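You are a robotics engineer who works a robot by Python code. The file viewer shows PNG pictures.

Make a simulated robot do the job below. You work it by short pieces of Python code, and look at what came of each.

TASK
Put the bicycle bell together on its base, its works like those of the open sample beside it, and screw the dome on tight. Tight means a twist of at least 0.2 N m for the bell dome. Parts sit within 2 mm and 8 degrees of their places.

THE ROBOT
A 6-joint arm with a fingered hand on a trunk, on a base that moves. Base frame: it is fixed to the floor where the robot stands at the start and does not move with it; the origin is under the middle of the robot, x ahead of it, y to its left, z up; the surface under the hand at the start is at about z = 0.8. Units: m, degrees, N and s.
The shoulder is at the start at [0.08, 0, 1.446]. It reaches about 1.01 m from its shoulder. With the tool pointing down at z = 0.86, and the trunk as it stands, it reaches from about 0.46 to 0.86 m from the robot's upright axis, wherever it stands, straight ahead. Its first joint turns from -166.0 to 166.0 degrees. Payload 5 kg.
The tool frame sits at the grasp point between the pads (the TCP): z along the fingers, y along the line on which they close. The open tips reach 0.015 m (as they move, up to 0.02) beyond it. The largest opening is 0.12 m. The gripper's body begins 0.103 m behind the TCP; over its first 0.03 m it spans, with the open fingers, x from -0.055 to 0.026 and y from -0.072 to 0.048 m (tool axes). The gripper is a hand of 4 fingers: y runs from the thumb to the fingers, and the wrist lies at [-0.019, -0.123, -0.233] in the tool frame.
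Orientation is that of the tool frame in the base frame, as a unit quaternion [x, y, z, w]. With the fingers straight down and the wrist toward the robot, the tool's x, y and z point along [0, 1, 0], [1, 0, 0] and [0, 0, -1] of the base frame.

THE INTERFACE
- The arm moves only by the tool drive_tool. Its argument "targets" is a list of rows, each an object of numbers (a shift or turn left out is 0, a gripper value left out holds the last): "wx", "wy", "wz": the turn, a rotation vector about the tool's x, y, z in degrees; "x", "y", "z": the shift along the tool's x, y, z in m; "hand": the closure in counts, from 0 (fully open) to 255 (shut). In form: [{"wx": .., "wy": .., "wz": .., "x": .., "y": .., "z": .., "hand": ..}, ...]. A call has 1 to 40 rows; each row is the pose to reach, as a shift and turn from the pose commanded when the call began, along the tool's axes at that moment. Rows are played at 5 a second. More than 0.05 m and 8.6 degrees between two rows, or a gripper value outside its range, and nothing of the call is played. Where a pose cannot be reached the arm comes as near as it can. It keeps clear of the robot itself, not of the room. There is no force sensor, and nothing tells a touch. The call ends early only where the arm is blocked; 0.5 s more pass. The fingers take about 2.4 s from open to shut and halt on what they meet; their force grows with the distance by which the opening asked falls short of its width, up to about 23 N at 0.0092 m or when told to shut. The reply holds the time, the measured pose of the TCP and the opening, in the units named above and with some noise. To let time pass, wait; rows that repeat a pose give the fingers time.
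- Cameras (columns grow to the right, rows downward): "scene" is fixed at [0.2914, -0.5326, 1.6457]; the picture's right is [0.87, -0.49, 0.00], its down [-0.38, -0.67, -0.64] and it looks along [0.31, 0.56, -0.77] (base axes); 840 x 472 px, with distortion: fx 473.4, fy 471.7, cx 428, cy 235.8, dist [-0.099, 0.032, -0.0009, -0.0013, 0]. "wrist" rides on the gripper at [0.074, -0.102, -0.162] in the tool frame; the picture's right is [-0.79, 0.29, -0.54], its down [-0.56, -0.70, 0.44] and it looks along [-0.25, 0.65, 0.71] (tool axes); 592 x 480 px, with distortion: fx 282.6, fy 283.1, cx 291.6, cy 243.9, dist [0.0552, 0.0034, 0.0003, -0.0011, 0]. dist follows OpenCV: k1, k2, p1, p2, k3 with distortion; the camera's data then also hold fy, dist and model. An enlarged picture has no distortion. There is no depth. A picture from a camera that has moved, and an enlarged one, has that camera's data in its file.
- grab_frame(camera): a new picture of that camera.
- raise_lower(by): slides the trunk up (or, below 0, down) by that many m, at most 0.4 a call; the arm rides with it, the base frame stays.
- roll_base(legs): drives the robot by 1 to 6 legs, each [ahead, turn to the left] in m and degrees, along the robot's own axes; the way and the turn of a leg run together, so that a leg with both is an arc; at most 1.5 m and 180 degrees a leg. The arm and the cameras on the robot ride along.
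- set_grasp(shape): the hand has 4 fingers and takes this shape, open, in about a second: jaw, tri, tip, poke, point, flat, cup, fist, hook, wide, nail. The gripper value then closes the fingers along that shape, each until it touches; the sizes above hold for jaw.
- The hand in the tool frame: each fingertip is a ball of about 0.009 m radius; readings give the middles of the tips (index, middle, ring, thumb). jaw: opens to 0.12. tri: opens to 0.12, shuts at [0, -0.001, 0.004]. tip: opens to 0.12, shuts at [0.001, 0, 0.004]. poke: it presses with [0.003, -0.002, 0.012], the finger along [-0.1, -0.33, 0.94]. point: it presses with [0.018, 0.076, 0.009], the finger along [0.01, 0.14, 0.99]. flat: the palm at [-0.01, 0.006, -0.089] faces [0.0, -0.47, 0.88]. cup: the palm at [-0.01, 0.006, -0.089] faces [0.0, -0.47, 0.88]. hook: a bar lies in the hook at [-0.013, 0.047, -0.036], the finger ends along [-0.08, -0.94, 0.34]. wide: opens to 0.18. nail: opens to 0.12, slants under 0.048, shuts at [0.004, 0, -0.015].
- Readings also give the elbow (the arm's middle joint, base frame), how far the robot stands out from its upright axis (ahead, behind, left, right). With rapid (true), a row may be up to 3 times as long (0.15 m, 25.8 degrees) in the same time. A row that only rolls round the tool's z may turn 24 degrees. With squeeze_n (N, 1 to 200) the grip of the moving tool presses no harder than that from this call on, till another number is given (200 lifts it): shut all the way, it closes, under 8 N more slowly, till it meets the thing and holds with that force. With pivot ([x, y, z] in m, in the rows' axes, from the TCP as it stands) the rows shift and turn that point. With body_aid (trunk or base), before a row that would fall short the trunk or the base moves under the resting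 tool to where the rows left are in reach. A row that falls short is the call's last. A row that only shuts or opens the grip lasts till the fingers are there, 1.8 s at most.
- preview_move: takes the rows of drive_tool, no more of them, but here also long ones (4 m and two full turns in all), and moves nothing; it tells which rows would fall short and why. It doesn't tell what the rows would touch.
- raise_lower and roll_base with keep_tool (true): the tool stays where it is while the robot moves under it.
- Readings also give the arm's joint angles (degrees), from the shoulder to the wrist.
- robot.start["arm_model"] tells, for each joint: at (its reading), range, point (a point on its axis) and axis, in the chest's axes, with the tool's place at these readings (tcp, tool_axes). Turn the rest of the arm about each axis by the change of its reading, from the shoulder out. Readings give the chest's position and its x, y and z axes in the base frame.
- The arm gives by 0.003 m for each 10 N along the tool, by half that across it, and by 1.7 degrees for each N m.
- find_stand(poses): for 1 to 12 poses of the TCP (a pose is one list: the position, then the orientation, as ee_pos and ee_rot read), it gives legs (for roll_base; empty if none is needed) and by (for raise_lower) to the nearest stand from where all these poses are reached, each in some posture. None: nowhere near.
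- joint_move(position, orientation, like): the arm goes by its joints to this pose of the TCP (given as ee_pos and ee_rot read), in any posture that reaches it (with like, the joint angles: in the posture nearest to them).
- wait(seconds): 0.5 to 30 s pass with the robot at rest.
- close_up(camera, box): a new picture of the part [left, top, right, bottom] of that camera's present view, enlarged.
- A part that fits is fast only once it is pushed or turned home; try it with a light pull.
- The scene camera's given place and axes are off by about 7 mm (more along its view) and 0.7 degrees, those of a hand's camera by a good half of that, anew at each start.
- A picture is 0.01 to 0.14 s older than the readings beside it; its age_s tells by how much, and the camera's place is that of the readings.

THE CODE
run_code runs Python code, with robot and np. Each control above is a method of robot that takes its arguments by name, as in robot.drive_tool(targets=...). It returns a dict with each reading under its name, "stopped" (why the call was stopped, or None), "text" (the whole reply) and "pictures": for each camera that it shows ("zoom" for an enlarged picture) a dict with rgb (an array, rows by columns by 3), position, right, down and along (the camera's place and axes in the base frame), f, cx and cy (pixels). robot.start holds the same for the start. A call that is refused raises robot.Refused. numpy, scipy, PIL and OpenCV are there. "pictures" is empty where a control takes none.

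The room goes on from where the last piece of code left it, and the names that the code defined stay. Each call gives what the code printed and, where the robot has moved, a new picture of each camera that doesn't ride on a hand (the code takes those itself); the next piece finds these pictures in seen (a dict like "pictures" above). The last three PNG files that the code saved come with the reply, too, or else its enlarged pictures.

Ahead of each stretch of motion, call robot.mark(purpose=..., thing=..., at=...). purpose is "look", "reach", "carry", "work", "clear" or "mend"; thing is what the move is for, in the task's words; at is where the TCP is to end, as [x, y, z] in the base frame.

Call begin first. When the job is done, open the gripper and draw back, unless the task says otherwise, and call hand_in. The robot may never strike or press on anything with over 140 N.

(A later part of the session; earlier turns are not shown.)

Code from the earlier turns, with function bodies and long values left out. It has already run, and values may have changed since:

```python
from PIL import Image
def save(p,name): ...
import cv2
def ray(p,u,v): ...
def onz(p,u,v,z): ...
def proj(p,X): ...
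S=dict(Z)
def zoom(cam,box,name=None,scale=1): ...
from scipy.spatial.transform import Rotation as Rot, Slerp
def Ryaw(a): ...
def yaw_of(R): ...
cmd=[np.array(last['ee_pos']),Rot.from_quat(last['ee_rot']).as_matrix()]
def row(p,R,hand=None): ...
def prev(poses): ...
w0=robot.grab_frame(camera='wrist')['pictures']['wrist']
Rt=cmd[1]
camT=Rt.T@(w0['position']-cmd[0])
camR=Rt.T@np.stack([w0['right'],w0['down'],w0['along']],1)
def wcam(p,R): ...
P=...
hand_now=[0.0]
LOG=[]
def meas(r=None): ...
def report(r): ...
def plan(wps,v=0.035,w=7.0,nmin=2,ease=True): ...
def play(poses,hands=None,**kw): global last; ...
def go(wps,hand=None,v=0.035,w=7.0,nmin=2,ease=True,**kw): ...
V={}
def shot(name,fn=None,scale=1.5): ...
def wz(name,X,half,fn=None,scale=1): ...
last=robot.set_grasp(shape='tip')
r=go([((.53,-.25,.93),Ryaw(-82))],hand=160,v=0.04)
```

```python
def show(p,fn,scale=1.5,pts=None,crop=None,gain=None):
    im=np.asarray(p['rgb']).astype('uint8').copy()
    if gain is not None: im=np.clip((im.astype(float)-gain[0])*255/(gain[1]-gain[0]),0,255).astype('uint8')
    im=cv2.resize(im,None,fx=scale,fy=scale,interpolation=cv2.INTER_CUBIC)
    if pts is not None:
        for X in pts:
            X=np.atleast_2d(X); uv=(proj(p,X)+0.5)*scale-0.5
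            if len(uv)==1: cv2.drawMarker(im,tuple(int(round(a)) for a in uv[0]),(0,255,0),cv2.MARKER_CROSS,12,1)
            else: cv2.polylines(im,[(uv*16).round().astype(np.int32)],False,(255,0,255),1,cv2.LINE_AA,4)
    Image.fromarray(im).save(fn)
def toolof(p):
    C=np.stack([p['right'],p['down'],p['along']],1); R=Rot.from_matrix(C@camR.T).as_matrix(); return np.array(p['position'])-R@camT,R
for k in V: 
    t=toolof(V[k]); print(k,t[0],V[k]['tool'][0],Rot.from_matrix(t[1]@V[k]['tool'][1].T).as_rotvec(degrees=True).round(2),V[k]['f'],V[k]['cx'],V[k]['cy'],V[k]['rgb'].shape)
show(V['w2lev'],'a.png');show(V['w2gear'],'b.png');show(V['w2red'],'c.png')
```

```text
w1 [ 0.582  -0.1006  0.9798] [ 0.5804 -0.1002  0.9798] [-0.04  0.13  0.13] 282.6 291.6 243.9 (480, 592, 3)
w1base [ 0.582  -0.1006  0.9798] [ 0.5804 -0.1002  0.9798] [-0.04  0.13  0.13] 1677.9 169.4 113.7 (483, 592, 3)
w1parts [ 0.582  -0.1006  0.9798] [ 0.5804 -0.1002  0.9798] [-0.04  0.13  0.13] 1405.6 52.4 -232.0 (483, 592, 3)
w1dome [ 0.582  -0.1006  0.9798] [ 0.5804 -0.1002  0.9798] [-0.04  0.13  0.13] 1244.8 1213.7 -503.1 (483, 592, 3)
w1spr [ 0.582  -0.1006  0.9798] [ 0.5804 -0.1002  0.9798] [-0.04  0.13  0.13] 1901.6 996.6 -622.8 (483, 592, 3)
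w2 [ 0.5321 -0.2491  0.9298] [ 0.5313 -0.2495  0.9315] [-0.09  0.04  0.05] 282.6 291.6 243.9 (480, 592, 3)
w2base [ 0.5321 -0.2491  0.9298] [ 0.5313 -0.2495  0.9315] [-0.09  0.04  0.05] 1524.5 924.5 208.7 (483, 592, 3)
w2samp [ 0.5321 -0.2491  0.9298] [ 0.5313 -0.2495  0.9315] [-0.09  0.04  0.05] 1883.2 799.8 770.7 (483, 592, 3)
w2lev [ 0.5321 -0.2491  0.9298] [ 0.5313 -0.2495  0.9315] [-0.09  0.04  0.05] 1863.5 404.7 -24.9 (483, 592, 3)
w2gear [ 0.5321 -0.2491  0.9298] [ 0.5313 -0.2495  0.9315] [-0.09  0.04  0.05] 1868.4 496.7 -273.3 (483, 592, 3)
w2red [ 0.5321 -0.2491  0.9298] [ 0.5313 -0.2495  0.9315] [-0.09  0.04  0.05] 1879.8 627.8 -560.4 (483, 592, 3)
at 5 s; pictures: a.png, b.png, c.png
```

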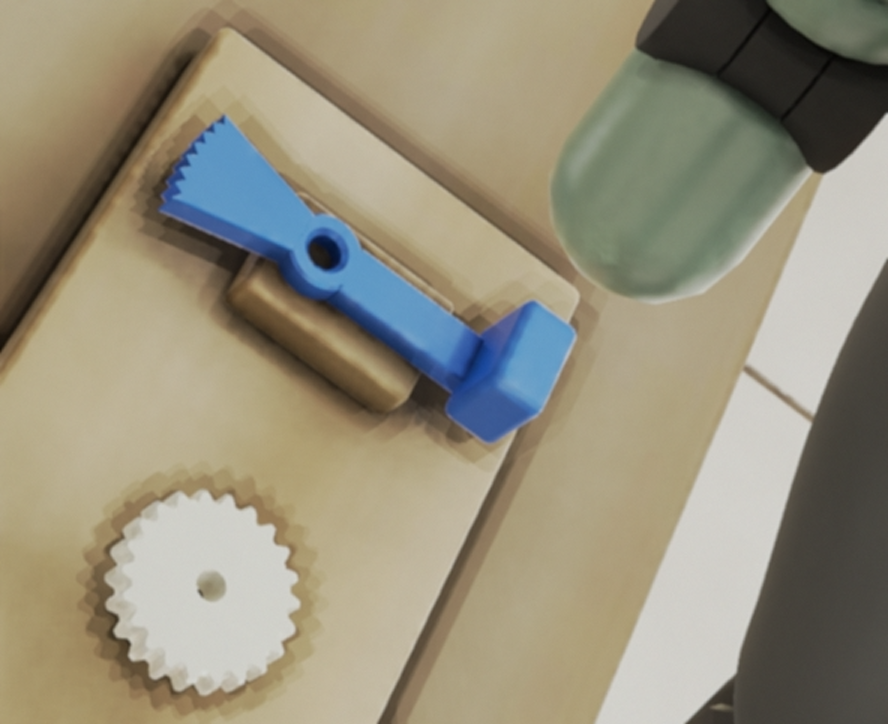

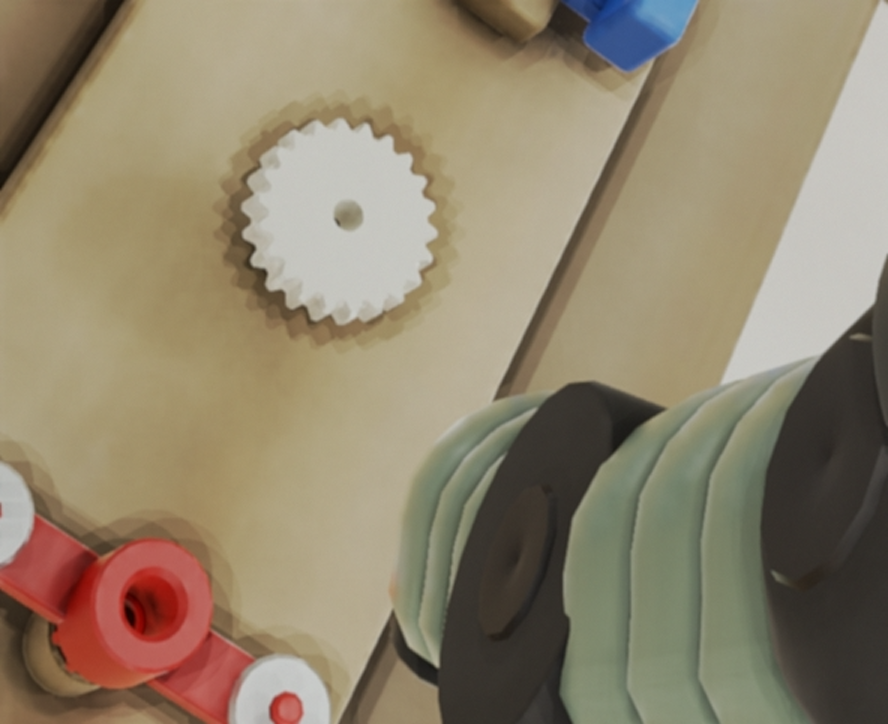

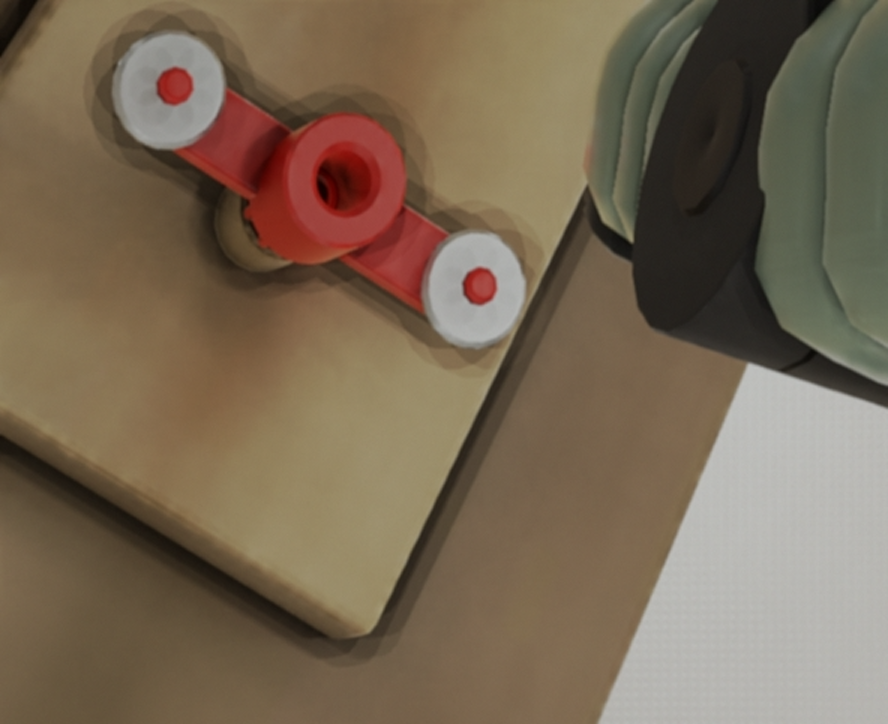

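```python
from scipy.optimize import least_squares
camT=np.array([0.074,-0.102,-0.162])
OBS=[]  # (name, pic, kind, u, v)
def ob(name,key,u,v,s=1.5):
    p=V[key] if key in V else S[key]; kind='w' if key in V else 's'
    if kind=='s' and s==1.5: s=1
    OBS.append((name,key,kind,(u+.5)/s-.5,(v+.5)/s-.5))
for a in [('levhole','lev',433,231),('levhole','w2lev',327,252),('gearhole','gear',416,220),('gearhole','w2lev',211,585),('gearhole','w2gear',348,214),
 ('redhole','red',374,195),('redhole','w2red',346,180),('riv1','red',487,137),('riv2','red',258,281),('riv1','w2red',175,85),('riv2','w2red',480,285),
 ('boltNL','base',172,246),('boltNL','w2base',275,666),('sriv1','samp',492,86),('sriv2','samp',428,289),('sriv1','w2samp',289,101),('sriv2','w2samp',594,217),
 ('spost','samp',477,157),('spost','w2samp',478,95),('slpin','samp',379,289),('slpin','w2samp',564,297),('post','base',438,155),('post','w2base',456,102),('lpin','base',353,281),('lpin','w2base',568,266),
 ('padA','lev',260,266),('padA','w2lev',536,301),]:
    if a[0]!='padA': ob(*a)
ob('boltNL','w1base',155,348,1)
cal=np.zeros(12)
def fix(p,kind,c=None,extra=None):
    c=cal if c is None else c; c=c[:6] if kind=='s' else c[6:12]
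    C=np.stack([p['right'],p['down'],p['along']],1); C=Rot.from_matrix(C).as_matrix()
    pos=np.array(p['position'])+C@c[:3]; C=C@Rot.from_rotvec(c[3:]).as_matrix()
    if extra is not None: pos=pos+extra[:3]; C=Rot.from_rotvec(extra[3:]).as_matrix()@C
    q=dict(p); q.update(position=pos,right=C[:,0],down=C[:,1],along=C[:,2]); return q
def pic(key): return fix(V[key],'w') if key in V else fix(S[key],'s')
def tri(obs):
    A=np.zeros((3,3)); b=np.zeros(3)
    for p,u,v in obs:
        o,d=ray(p,u,v); M=np.eye(3)-np.outer(d,d); A+=M; b+=M@o
    return np.linalg.solve(A,b)
PT={}
def BA(extra_res=None,verbose=True):
    global cal
    names=sorted({o[0] for o in OBS if sum(q[0]==o[0] for q in OBS)>1})
    X0=[tri([(pic(k),u,v) for n,k,kd,u,v in OBS if n==nm]) for nm in names]
    def res(x):
        c=x[:12]; out=[]; cams={}
        for n,k,kd,u,v in OBS:
            if n not in names: continue
            if k not in cams: cams[k]=fix(V[k] if kd=='w' else S[k],kd,c)
            p=cams[k]; X=x[12+3*names.index(n):][:3]
            d=np.linalg.norm(X-p['position'])
            out+=list((proj(p,X)[0]-[u,v])/p['f']*d/0.0003)
        out+=list(c[:3]/0.005)+list(c[3:6]/np.radians(.5))+list(c[6:9]/0.003)+list(c[9:12]/np.radians(.3))
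        if extra_res: out+=list(extra_res(c))
        return np.array(out)
    s=least_squares(res,np.concatenate([cal]+X0),x_scale=0.001); cal=s.x[:12]
    cov=np.linalg.inv(s.jac.T@s.jac); sd=np.sqrt(np.diag(cov))
    for i,n in enumerate(names): PT[n]=s.x[12+3*i:15+3*i]
    print('cal mm/deg',(cal[:3]*1e3).round(1),np.degrees(cal[3:6]).round(2),(cal[6:9]*1e3).round(1),np.degrees(cal[9:]).round(2),'cost',s.cost)
    if verbose:
        j=0; rr={}
        for n,k,kd,u,v in OBS:
            if n in names: rr.setdefault(n,[]).append((k,round(float(np.linalg.norm(s.fun[j:j+2])*.3),2))); j+=2
        for i,n in enumerate(names): print(n,PT[n],(sd[12+3*i:15+3*i]*1e3).round(1),rr[n])
    return s
BA();
print(last['fingertips'])
w=pic('w2lev'); t,R=toolof(V['w2lev']); print(proj(w,t+R@np.array(last['fingertips'][0]))*1.5, proj(V['w2lev'],t+R@np.array(last['fingertips'][0]))*1.5)
```

```text
cal mm/deg [6.7 0.1 1.4] [ 0.14  0.85 -0.02] [ 0.   0.1 -0.6] [ 0.02 -0.13  0.11] cost 3.0611871655902507
boltNL [ 0.6186 -0.2447  0.808 ] [2.2 1.7 4.6] [('base', 0.06), ('w2base', 0.09), ('w1base', 0.05)]
gearhole [ 0.5308 -0.2838  0.8246] [1.8 1.7 4.4] [('gear', 0.13), ('w2lev', 0.06), ('w2gear', 0.06)]
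levhole [ 0.5397 -0.3309  0.8188] [1.9 2.  4.4] [('lev', 0.08), ('w2lev', 0.09)]
lpin [ 0.6219 -0.282   0.858 ] [2.2 1.9 4.1] [('base', 0.03), ('w2base', 0.03)]
post [ 0.6393 -0.277   0.8776] [2.3 1.9 3.9] [('base', 0.09), ('w2base', 0.08)]
redhole [ 0.5278 -0.2364  0.8305] [1.7 1.5 4.3] [('red', 0.0), ('w2red', 0.0)]
riv1 [ 0.5457 -0.2353  0.8266] [1.8 1.5 4.4] [('red', 0.01), ('w2red', 0.01)]
riv2 [ 0.5101 -0.2376  0.8265] [1.6 1.4 4.4] [('red', 0.03), ('w2red', 0.03)]
slpin [ 0.659  -0.3986  0.8574] [2.6 2.6 4.2] [('samp', 0.0), ('w2samp', 0.0)]
spost [ 0.6767 -0.3936  0.8762] [2.7 2.6 4. ] [('samp', 0.05), ('w2samp', 0.04)]
sriv1 [ 0.6917 -0.384   0.8654] [2.8 2.6 4.1] [('samp', 0.04), ('w2samp', 0.03)]
sriv2 [ 0.6619 -0.4037  0.8654] [2.7 2.6 4.1] [('samp', 0.04), ('w2samp', 0.04)]
[[0.0006, 0.0304, 0.0056], [-0.0121, -0.0038, -0.056], [-0.0329, -0.0081, -0.0652], [-0.0002, -0.0329, 0.0031]]
[[678.7093 242.5044]] [[672.2402 243.6424]]
at 5 s; pictures: none, as the robot has not moved
```

```python
def T(*a):
    o=[]
    for k,u,v in a:
        s=1.5 if k in V else 1; o.append((pic(k),(u+.5)/s-.5,(v+.5)/s-.5))
    X=tri(o); e=[np.linalg.norm(np.cross(X-ray(*q)[0],ray(*q)[1]))*1e3 for q in o]; return X,np.round(e,2)
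print('sector +y',T(('lev',520,103),('w2lev',160,203)))
print('sector -y',T(('lev',590,194),('w2lev',225,116)))
print('pad -y +x',T(('lev',321,349),('w2lev',535,300)))
print('pad -y -x',T(('lev',268,383),('w2lev',579,328)))
print('pad +y +x',T(('lev',260,265),('w2lev',482,381)))
print('pad +y -x',T(('lev',209,294),('w2lev',526,411)))
print('spad -y +x',T(('samp',247,331),('w2samp',728,417)))
print('spad +y +x',T(('samp',228,255),('w2samp',648,432)))
print('spad +y -x',T(('samp',180,261),('w2samp',676,481)))
print('spad -y -x',T(('samp',200,340),('w2samp',759,463)))
def box(c,size,yaw):
    R=Rot.from_euler('z',yaw,degrees=True).as_matrix(); c=np.array(c); h=np.array(size)/2
    q=[(-1,-1),(1,-1),(1,1),(-1,1),(-1,-1)]
    L=[np.array([c+R@(h*[a,b,s]) for a,b in q]) for s in(-1,1)]
    return L+[np.array([L[0][i],L[1][i]]) for i in range(4)]
def circ(c,r,n=49):
    a=np.linspace(0,2*np.pi,n); return np.array(c)+r*np.stack([np.cos(a),np.sin(a),0*a],1)
```

```text
sector +y (array([ 0.559 , -0.3224,  0.8169]), array([0.02, 0.02]))
sector -y (array([ 0.5593, -0.3367,  0.8188]), array([0.15, 0.15]))
pad -y +x (array([ 0.5169, -0.3383,  0.8281]), array([0.12, 0.12]))
pad -y -x (array([ 0.5097, -0.3389,  0.8281]), array([0.64, 0.64]))
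pad +y +x (array([ 0.5168, -0.3257,  0.826 ]), array([0.07, 0.07]))
pad +y -x (array([ 0.5098, -0.3259,  0.8262]), array([0.64, 0.64]))
spad -y +x (array([ 0.6347, -0.3949,  0.8638]), array([0.18, 0.18]))
spad +y +x (array([ 0.6396, -0.3843,  0.8635]), array([0.03, 0.03]))
spad +y -x (array([ 0.6332, -0.3814,  0.8632]), array([0.32, 0.32]))
spad -y -x (array([ 0.6281, -0.3925,  0.8636]), array([0.54, 0.54]))
at 5 s; pictures: none, as the robot has not moved
```

```python
robot.mark(purpose='reach',thing='lever',at=[0.513,-0.332,0.828])
r=go([((.5133,-.3322,.868),Ryaw(-87.2))],hand=185,v=0.03)
print(r['fingertips'])
p=shot('w3','a.png'); print(toolof(p)[0],yaw_of(toolof(p)[1]))
wz('w3lev',PT['levhole']-[.004,0,0],55,'b.png',1.5); wz('w3base',PT['post']-[0,0,.02],60,'c.png',1.5)
wz('w3samp',PT['spost']-[0.005,0,.015],55); wz('w3gear',PT['gearhole'],45); wz('w3red',PT['redhole'],55); wz('w3tips',cmd[0],60)
S['h3']=zoom('scene',[440,360,530,430]); S['h3']['tool']=meas(); S['h3']['tips']=np.array(last['fingertips'])
```

```text
t 6.8 stopped None pos [ 0.5133 -0.332   0.8669] yaw -87.4 err mm [ 0.   0.2 -1.1] rot err [ 0.35 -0.34 -0.16] open 0.0334
[[0.0002, 0.0247, 0.0046], [-0.0121, -0.0038, -0.056], [-0.0325, -0.008, -0.066], [0.0015, -0.0244, 0.0026]]
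[ 0.5118 -0.3319  0.8668] -87.30688354942768
at 7 s; pictures: scene, a.png, b.png, c.png
```

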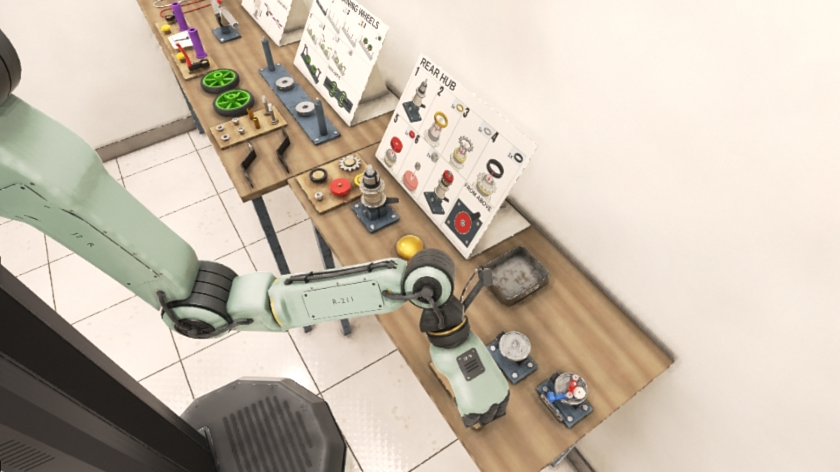

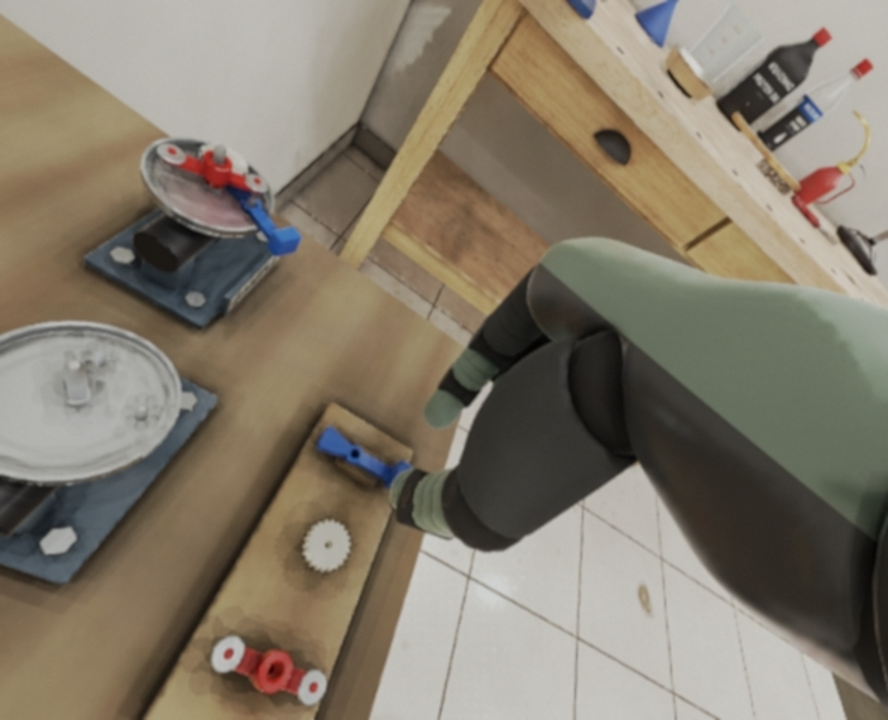

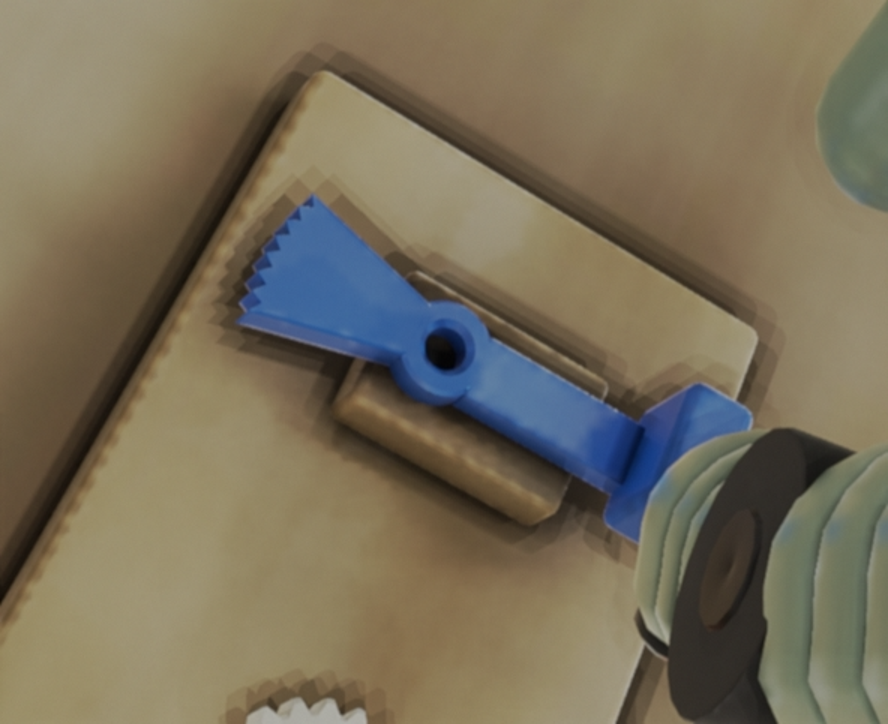

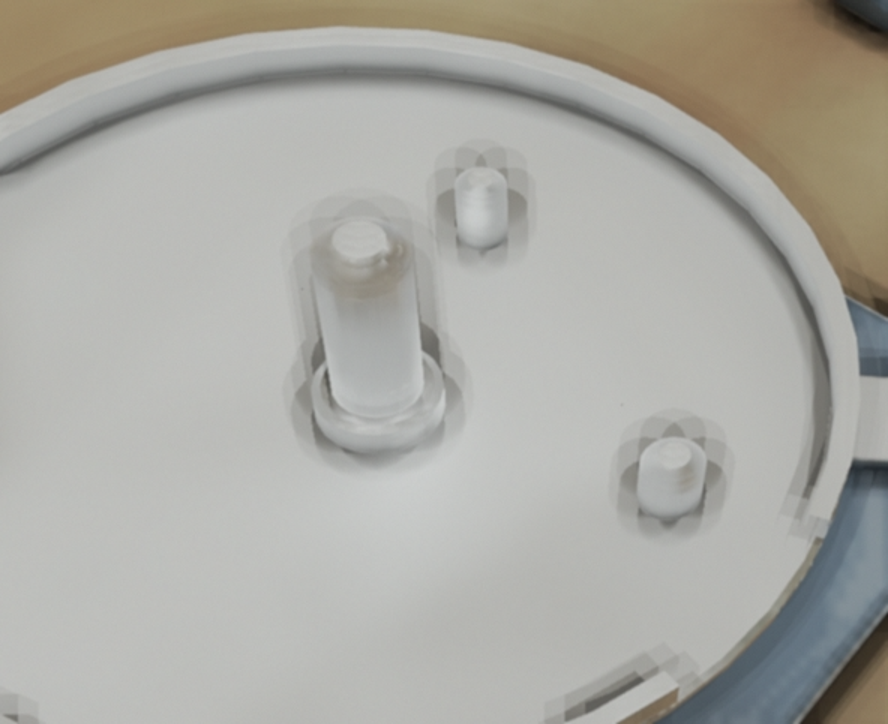

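```python
show(V['w3samp'],'a.png');show(V['w3red'],'b.png');show(V['w3gear'],'c.png')
```

```text
at 7 s; pictures: a.png, b.png, c.png
```

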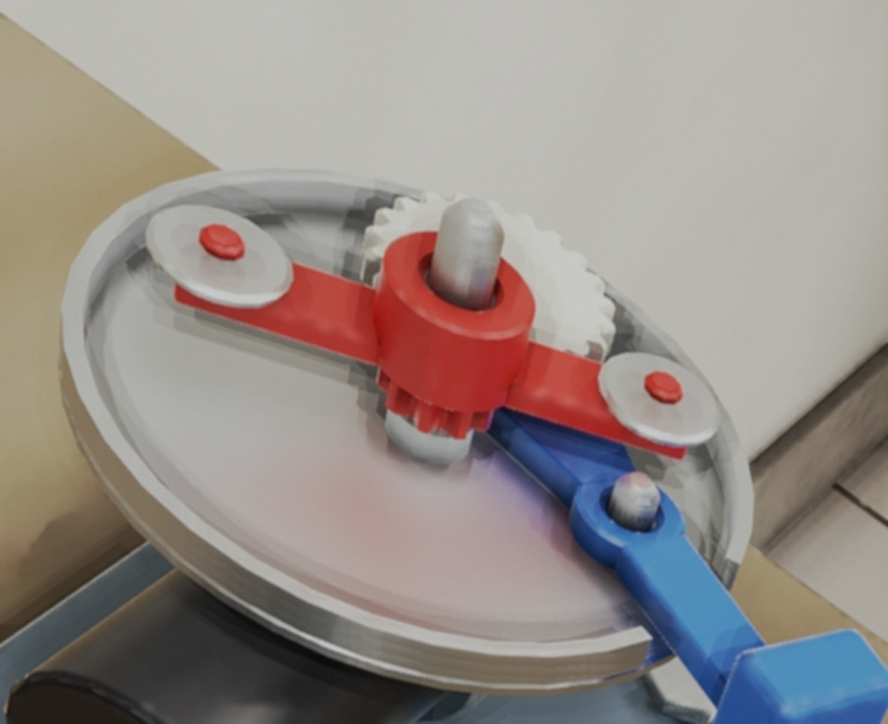

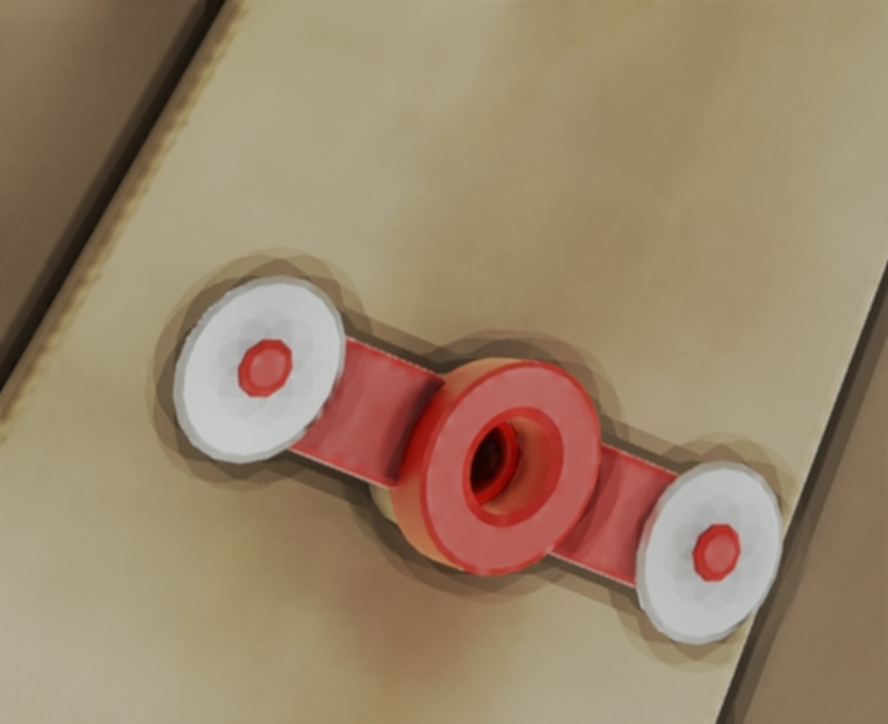

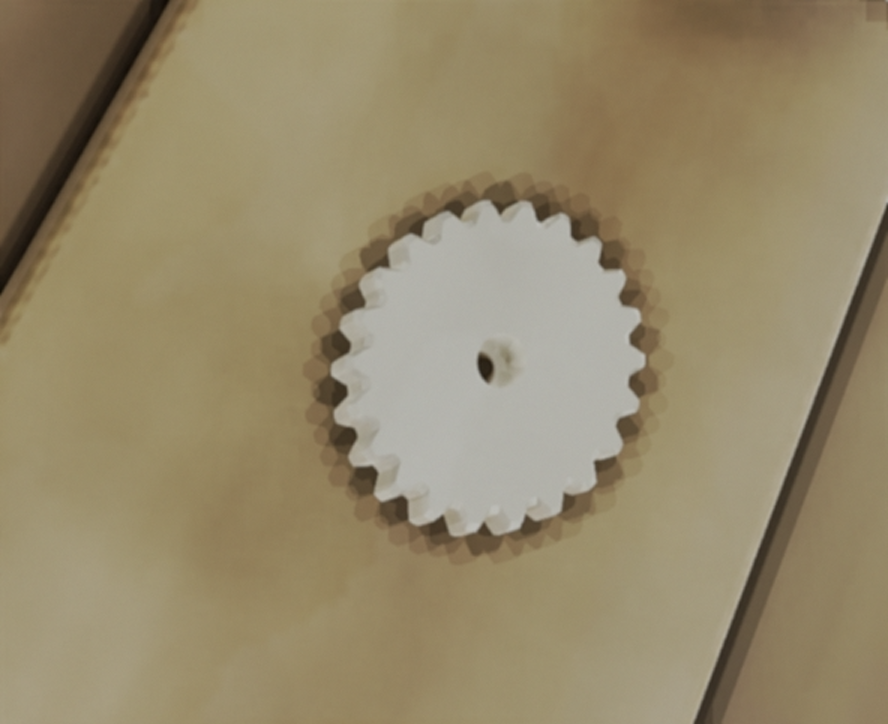

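```python
for a in [('levhole','w3lev',449,349),('gearhole','w3gear',500,362),('redhole','w3red',514,467),('riv1','w3red',266,367),('riv2','w3red',718,552),
 ('sriv1','w3samp',222,239),('sriv2','w3samp',665,385),('spost','w3samp',472,209),('slpin','w3samp',639,482),('post','w3base',358,241),('lpin','w3base',675,454),('gpin','w3base',481,178),('gpin','base',496,262)]: ob(*a)
s=BA()
t,R=toolof(V['w3tips']); tips=[t+R@np.array(q) for q in np.array(last['fingertips'])[[0,3]]]
def sph(p,c,r=0.009):
    d=c-p['position']; D=np.linalg.norm(d); d/=D; e1=np.cross(d,[0,0,1.]); e1/=np.linalg.norm(e1); e2=np.cross(d,e1); a=np.linspace(0,2*np.pi,49)[:,None]
    return c-d*r*r/D+r*np.sqrt(1-(r/D)**2)*(np.cos(a)*e1+np.sin(a)*e2)
p=pic('w3tips'); show(p,'a.png',pts=[sph(p,c) for c in tips]+tips)
p=pic('h1'); t,R=toolof(V['w1']); tips=[t+R@q for q in S['h1']['tips'][[0,3]]]; show(p,'b.png',pts=[sph(p,c) for c in tips]+tips)
p=pic('h3'); t,R=toolof(V['w3']); tips=[t+R@q for q in S['h3']['tips'][[0,3]]]; show(p,'c.png',pts=[sph(p,c) for c in tips]+tips)
```

```text
cal mm/deg [  6.5   0.9 -13.1] [-0.03  1.47  1.05] [-6.7 -6.7  3.4] [-0.47  1.27  0.95] cost 45.761598451159976
boltNL [ 0.6222 -0.2551  0.8011] [1.6 1.1 3. ] [('base', 0.23), ('w2base', 0.63), ('w1base', 0.63)]
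gearhole [ 0.5321 -0.2928  0.8175] [1.5 1.  2.9] [('gear', 0.05), ('w2lev', 0.11), ('w2gear', 0.11), ('w3gear', 0.19)]
gpin [ 0.6477 -0.3029  0.8522] [1.7 1.2 3. ] [('w3base', 0.02), ('base', 0.03)]
levhole [ 0.5397 -0.3411  0.8122] [1.5 1.1 2.9] [('lev', 0.29), ('w2lev', 0.07), ('w3lev', 0.29)]
lpin [ 0.6253 -0.2931  0.8511] [1.6 1.1 2.9] [('base', 0.14), ('w2base', 0.32), ('w3base', 0.33)]
post [ 0.6434 -0.2881  0.8705] [1.7 1.1 2.9] [('base', 0.11), ('w2base', 0.28), ('w3base', 0.14)]
redhole [ 0.5302 -0.2443  0.8231] [1.4 1.  2.9] [('red', 0.04), ('w2red', 0.15), ('w3red', 0.14)]
riv1 [ 0.5484 -0.2437  0.8191] [1.4 1.  2.9] [('red', 0.09), ('w2red', 0.21), ('w3red', 0.19)]
riv2 [ 0.512  -0.2451  0.8191] [1.4 0.9 2.9] [('red', 0.03), ('w2red', 0.15), ('w3red', 0.14)]
slpin [ 0.6601 -0.413   0.8517] [1.9 1.3 2.9] [('samp', 0.11), ('w2samp', 0.19), ('w3samp', 0.18)]
spost [ 0.6785 -0.4081  0.8706] [1.9 1.3 2.9] [('samp', 0.23), ('w2samp', 0.19), ('w3samp', 0.27)]
sriv1 [ 0.6938 -0.3987  0.859 ] [1.9 1.4 3. ] [('samp', 0.22), ('w2samp', 0.38), ('w3samp', 0.44)]
sriv2 [ 0.6629 -0.4181  0.8594] [1.9 1.3 2.9] [('samp', 0.08), ('w2samp', 0.38), ('w3samp', 0.39)]
at 7 s; pictures: a.png, b.png, c.png
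```

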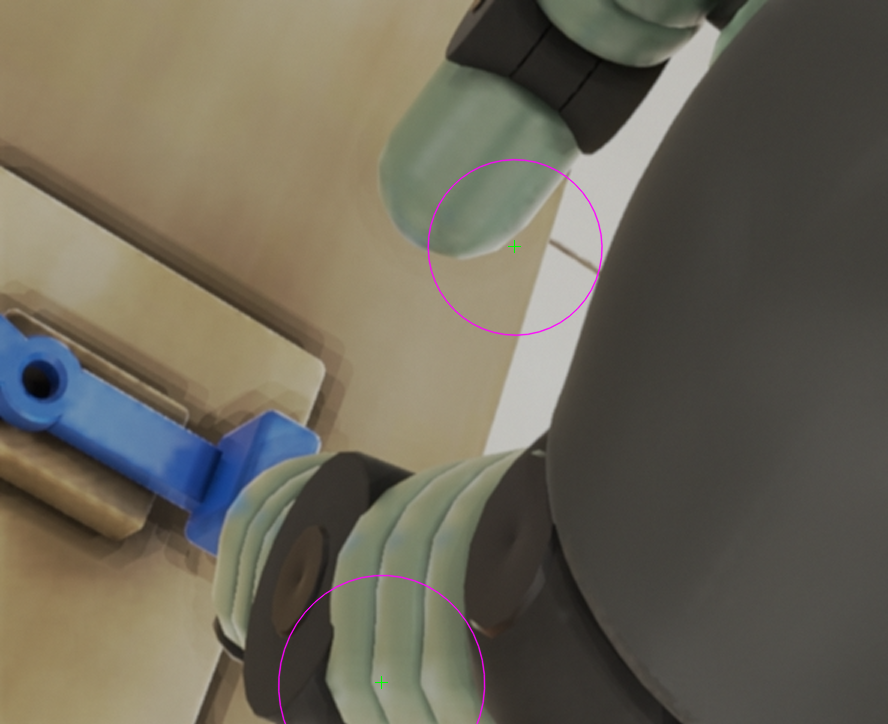

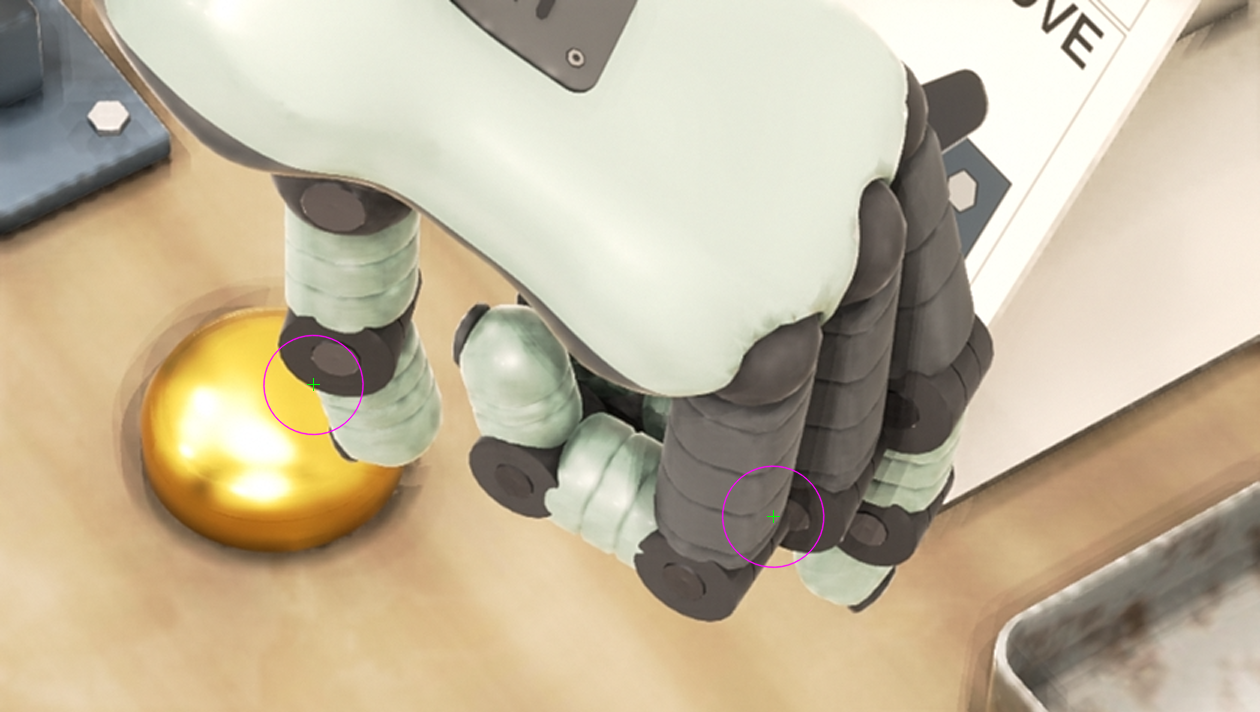

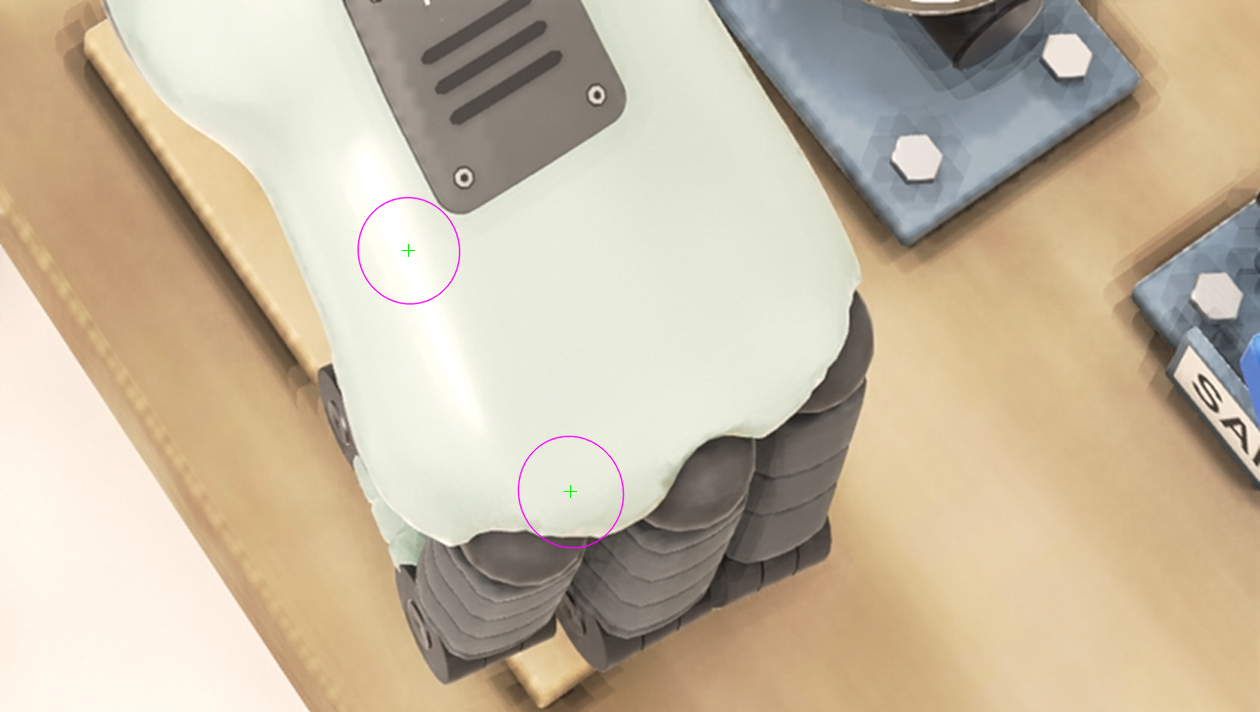

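```python
camR=Rot.from_matrix(camR).as_matrix()
STOP={}   # stop name -> dict(cam-derived pose, reading pose, tips)
def regstop(n):
    STOP[n]=dict(a=toolof(V[n]),b=V[n]['tool'],tips=V[n]['tips'],fit=toolof(V[n]))
for n in ['w1','w2','w3']: regstop(n)
import re
def stopof(k): return re.match(r'w\d+',k).group(0)
def wfix(p,pose,c):
    t,R=pose; C=R@camR; pos=t+R@camT+C@c[6:9]; C=C@Rot.from_rotvec(c[9:12]).as_matrix()
    q=dict(p); q.update(position=pos,right=C[:,0],down=C[:,1],along=C[:,2]); return q
def pic(key): return wfix(V[key],STOP[stopof(key)]['fit'],cal) if key in V else fix(S[key],'s')
TIPOBS=[('w3','w3tips',0,464,174,.7),('w2','w2lev',0,655,197,.7),('w1','w1base',0,225*1.5,193*1.5,.7),('w1','h1',3,388,415,1.),('w1','h1',0,843,557,1.)]
def BA(verbose=True,sig=0.00015):
    global cal
    names=sorted({o[0] for o in OBS if len({(stopof(q[1]) if q[2]=='w' else 's') for q in OBS if q[0]==o[0]})>1})
    st=list(STOP); ns=len(st)
    X0=[PT[nm] if nm in PT else tri([(pic(k),u,v) for n,k,kd,u,v in OBS if n==nm]) for nm in names]
    def poses(x): return {n:(STOP[n]['a'][0]+x[12+6*i:15+6*i],Rot.from_rotvec(x[15+6*i:18+6*i]).as_matrix()@STOP[n]['a'][1]) for i,n in enumerate(st)}
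    o0=12+6*ns
    def res(x):
        c=x[:12]; out=[]; cams={}; ps=poses(x)
        def cam(k):
            if k not in cams: cams[k]=wfix(V[k],ps[stopof(k)],c) if k in V else fix(S[k],'s',c)
            return cams[k]
        for n,k,kd,u,v in OBS:
            if n not in names: continue
            p=cam(k); X=x[o0+3*names.index(n):][:3]
            out+=list((proj(p,X)[0]-[u,v])/p['f']*np.linalg.norm(X-p['position'])/sig)
        for sn,k,i,u,v,sg in TIPOBS:
            p=cam(k); X=ps[sn][0]+ps[sn][1]@STOP[sn]['tips'][i]
            out+=list((proj(p,X)[0]-[(u+.5)/1.5-.5,(v+.5)/1.5-.5])/p['f']*np.linalg.norm(X-p['position'])/sg*1e3)
        for n in st:
            for m in 'ab':
                out+=list((ps[n][0]-STOP[n][m][0])/0.0007)+list(Rot.from_matrix(ps[n][1]@STOP[n][m][1].T).as_rotvec(degrees=True)/0.12)
        out+=list(c[:3]/[.004,.004,.007])+list(c[3:6]/np.radians(.5))+list(c[6:9]/[.0025,.0025,.004])+list(c[9:12]/np.radians(.3))
        return np.array(out)
    s=least_squares(res,np.concatenate([cal,np.zeros(6*ns)]+X0),x_scale=0.001); cal=s.x[:12]
    sd=np.sqrt(np.diag(np.linalg.inv(s.jac.T@s.jac))); ps=poses(s.x)
    for n in st: STOP[n]['fit']=ps[n]
    for i,n in enumerate(names): PT[n]=s.x[o0+3*i:o0+3+3*i]
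    print('cal mm/deg',(cal[:3]*1e3).round(1),np.degrees(cal[3:6]).round(2),(cal[6:9]*1e3).round(1),np.degrees(cal[9:]).round(2),'cost',s.cost)
    j=0; rr={}
    for n,k,kd,u,v in OBS:
        if n in names: rr.setdefault(n,[]).append(round(float(np.linalg.norm(s.fun[j:j+2])*sig*1e3),2)); j+=2
    if verbose:
        for i,n in enumerate(names): print(n,PT[n],(sd[o0+3*i:o0+3+3*i]*1e3).round(1),rr[n])
        print('tips',s.fun[j:j+2*len(TIPOBS)].round(1))
        for n in st: print(n,ps[n][0],'fit-cam',((ps[n][0]-STOP[n]['a'][0])*1e3).round(1),Rot.from_matrix(ps[n][1]@STOP[n]['a'][1].T).as_rotvec(degrees=True).round(2),'fit-read',((ps[n][0]-STOP[n]['b'][0])*1e3).round(1),Rot.from_matrix(ps[n][1]@STOP[n]['b'][1].T).as_rotvec(degrees=True).round(2))
    return s
cal=np.zeros(12); BA();
t,R=STOP['w3']['fit']; tips=[t+R@q for q in STOP['w3']['tips'][[0,3]]]
p=pic('w3tips'); show(p,'a.png',pts=[sph(p,c) for c in tips]+tips)
p=pic('h1'); t,R=STOP['w1']['fit']; tips=[t+R@q for q in S['h1']['tips'][[0,3]]]; show(p,'b.png',pts=[sph(p,c) for c in tips]+tips)
```

```text
cal mm/deg [ 3.7 -2.9 -5.9] [0.09 0.76 0.05] [ 2.5  2.4 -4.1] [ 0.02 -0.16  0.07] cost 39.10080958519489
boltNL [ 0.6153 -0.2431  0.8092] [0.7 0.8 1.4] [0.03, 0.05, 0.05]
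gearhole [ 0.5269 -0.2824  0.826 ] [0.6 0.8 1.4] [0.1, 0.11, 0.12, 0.19]
gpin [ 0.6411 -0.2899  0.8607] [0.6 0.9 1.2] [0.05, 0.06]
levhole [ 0.5357 -0.3298  0.8202] [0.6 1.  1.4] [0.17, 0.06, 0.14]
lpin [ 0.6186 -0.2808  0.8598] [0.6 0.9 1.2] [0.08, 0.21, 0.21]
post [ 0.6361 -0.2756  0.8792] [0.6 0.9 1.1] [0.03, 0.19, 0.16]
redhole [ 0.5238 -0.2347  0.832 ] [0.6 0.7 1.3] [0.02, 0.04, 0.04]
riv1 [ 0.5418 -0.2337  0.8281] [0.6 0.7 1.3] [0.03, 0.06, 0.06]
riv2 [ 0.506  -0.2359  0.828 ] [0.6 0.7 1.3] [0.05, 0.02, 0.04]
slpin [ 0.656  -0.3981  0.8593] [0.7 1.3 1.4] [0.12, 0.17, 0.23]
spost [ 0.6738 -0.393   0.8783] [0.8 1.4 1.3] [0.17, 0.31, 0.36]
sriv1 [ 0.6888 -0.3834  0.8669] [0.8 1.3 1.3] [0.15, 0.19, 0.25]
sriv2 [ 0.6588 -0.4032  0.867 ] [0.8 1.4 1.3] [0.11, 0.21, 0.26]
tips [ 1.4 -0.6 -0.7  1.5 -0.5 -0.5 -0.7 -0.4  0.4 -0.5]
w1 [ 0.5811 -0.1009  0.9798] fit-cam [ 0.1  1.  -0.7] [ 0.06 -0.1  -0.03] fit-read [ 0.7 -0.7 -0. ] [0.02 0.03 0.1 ]
w2 [ 0.5297 -0.2503  0.9311] fit-cam [-0.8 -0.5  0.6] [-0.01 -0.01 -0.05] fit-read [-1.6 -0.8 -0.4] [-0.1   0.03 -0.  ]
w3 [ 0.5132 -0.3314  0.867 ] fit-cam [1.4 0.5 0.3] [ 0.01 -0.06 -0.02] fit-read [-0.1  0.6  0.1] [0.06 0.09 0.03]
at 7 s; pictures: a.png, b.png
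```

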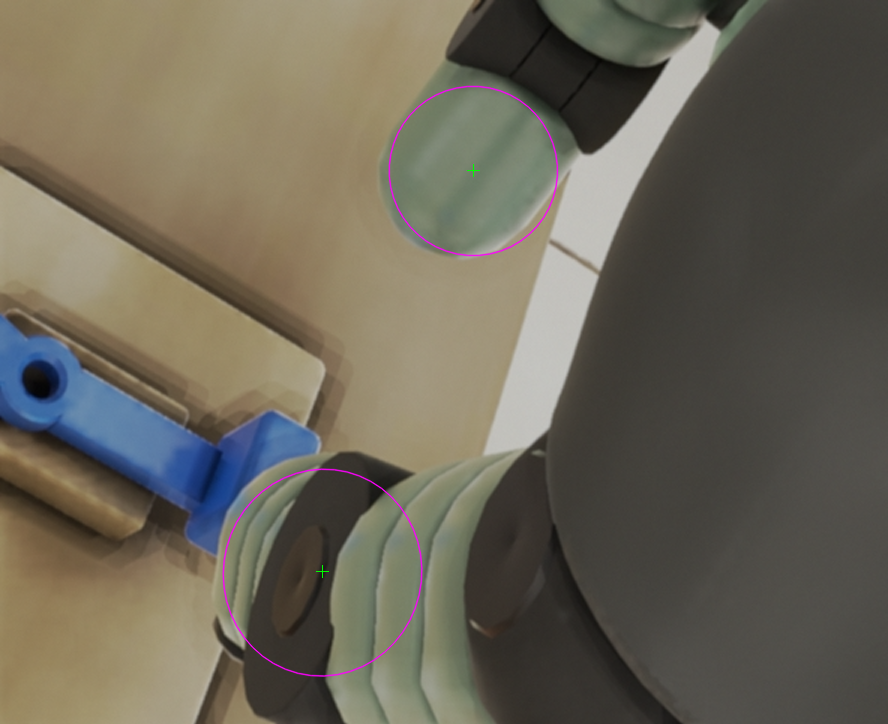

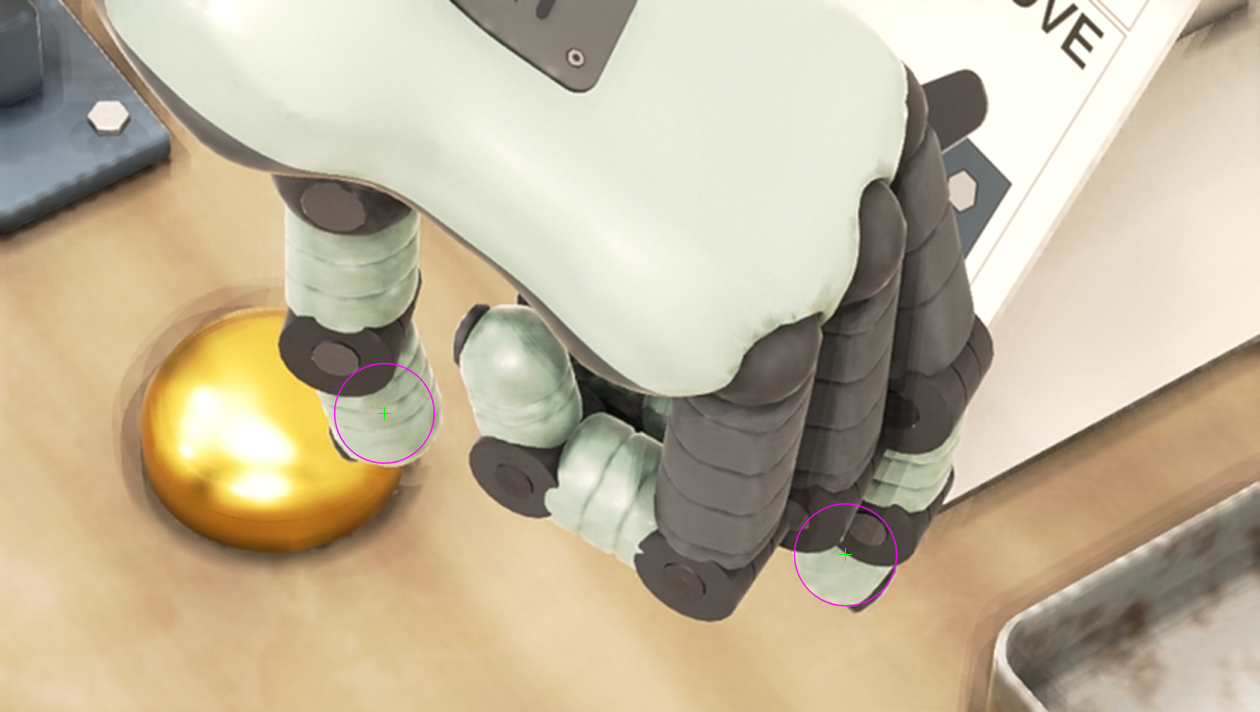

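```python
def Rz(a): return Rot.from_euler('z',a,degrees=True).as_matrix()
def lever_model(h,yaw,R=None):
    R=Rz(yaw) if R is None else R
    L=box((-.0265,0,.002),(.008,.014,.012),0)+[circ((0,0,0),.0023),circ((0,0,0),.0045),circ((0,0,-.0035),.0045)]
    L+=[np.array([(-.0225,.003,-.0006),(-.0035,.003,-.0006)]),np.array([(-.0225,-.003,-.0006),(-.0035,-.003,-.0006)]),np.array([(.0035,.0025,-.0008),(.0195,.0071,-.0008),(.0208,0,-.0008),(.0195,-.0071,-.0008),(.0035,-.0025,-.0008)])]
    return [h+l@R.T for l in L]
print('sector +y',T(('lev',520,103),('w2lev',160,203),('w3lev',237,319)))
print('sector -y',T(('lev',590,194),('w2lev',225,116),('w3lev',314,195)))
print('pad -y +x',T(('lev',321,349),('w2lev',535,300),('w3lev',698,382)))
print('board',T(('lev',700,338),('w2lev',225,26),('w3lev',322,69)))
M=lever_model(PT['levhole'],2.8)
show(pic('w3lev'),'a.png',pts=M);show(pic('w2lev'),'b.png',pts=M);show(pic('lev'),'c.png',1,pts=M)
```

```text
sector +y (array([ 0.5552, -0.3212,  0.8182]), array([0.1 , 0.15, 0.24]))
sector -y (array([ 0.5556, -0.3357,  0.8201]), array([0.2 , 0.12, 0.11]))
pad -y +x (array([ 0.513 , -0.3373,  0.8294]), array([0.11, 0.26, 0.19]))
board (array([ 0.561 , -0.3548,  0.8085]), array([0.02, 0.08, 0.09]))
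at 7 s; pictures: a.png, b.png, c.png
```

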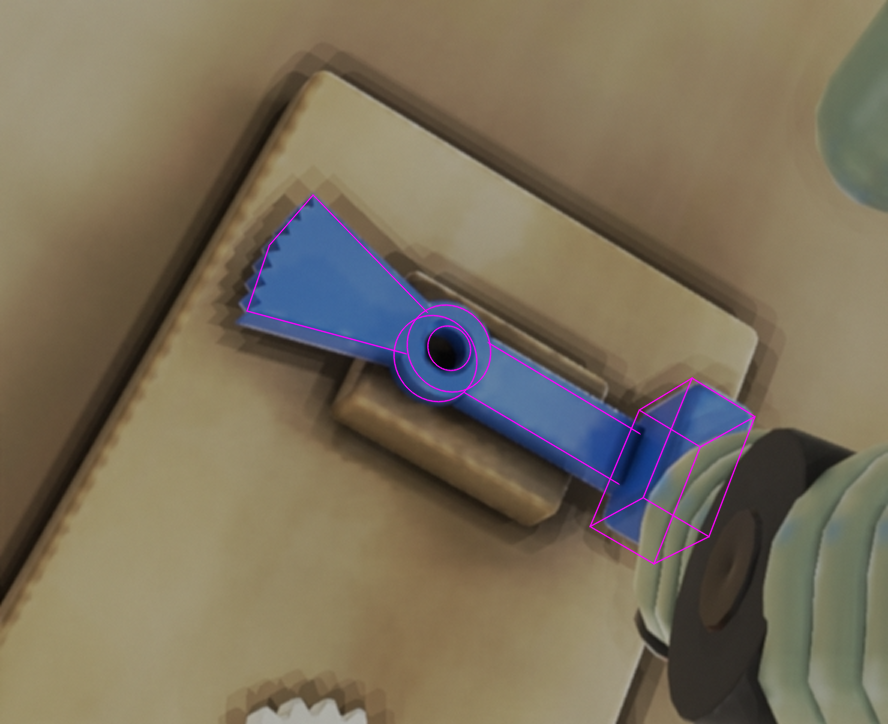

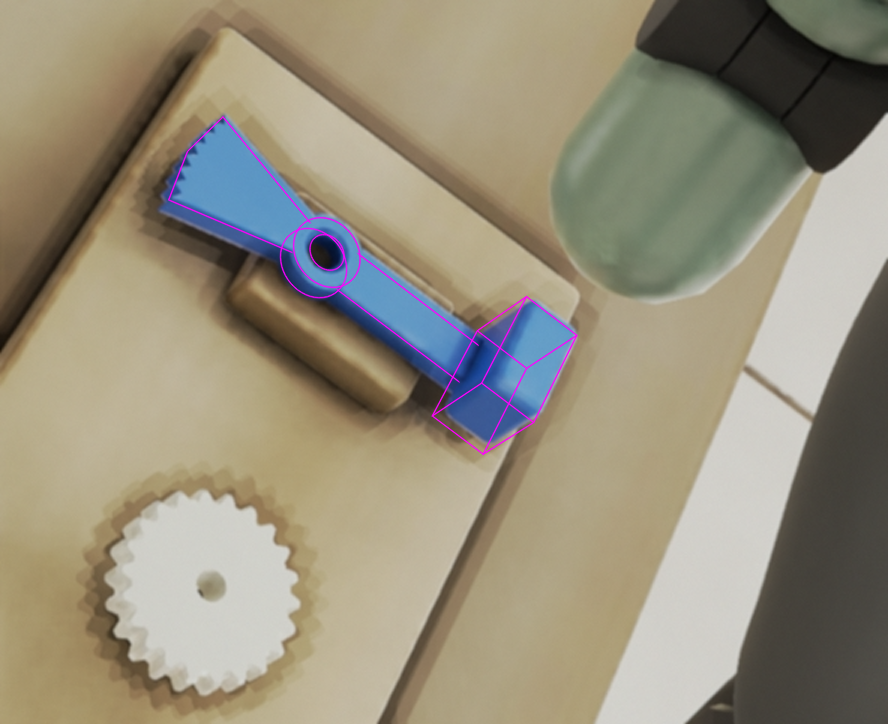

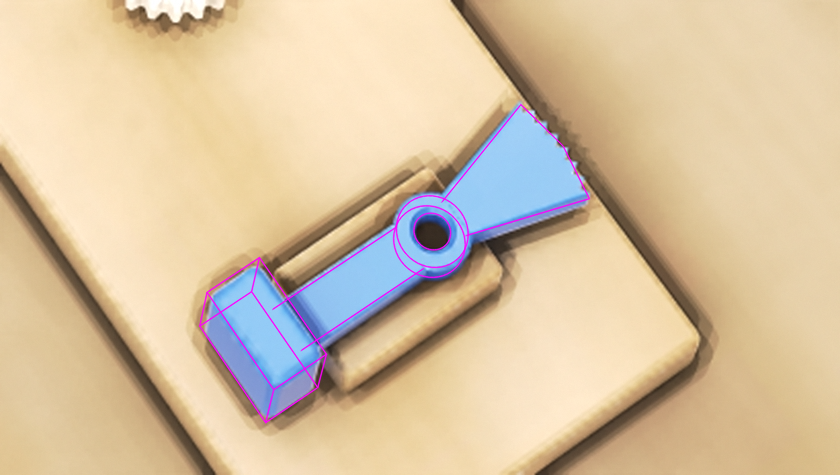

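```python
c=PT['post'][:2]
def cup_model(c,lp,gp,zf=.8515,zr=.8555):
    return [circ((*c,zr),.030),circ((*c,zr),.0285),circ((*c,zf),.0285),circ((*c,zf),.0036),circ((*c,zf+.004),.0036),circ((*c,zf+.004),.0025),circ((*c,.8792),.0015),circ((*lp[:2],zf),.002),circ(lp,.001),circ((*gp[:2],zf),.0016),circ(gp,.001)]
M=cup_model(c,PT['lpin'],PT['gpin'])
show(pic('w3base'),'a.png',pts=M);show(pic('w2base'),'b.png',pts=M);show(pic('base'),'c.png',1.5,pts=M)
```

```text
at 7 s; pictures: a.png, b.png, c.png
```

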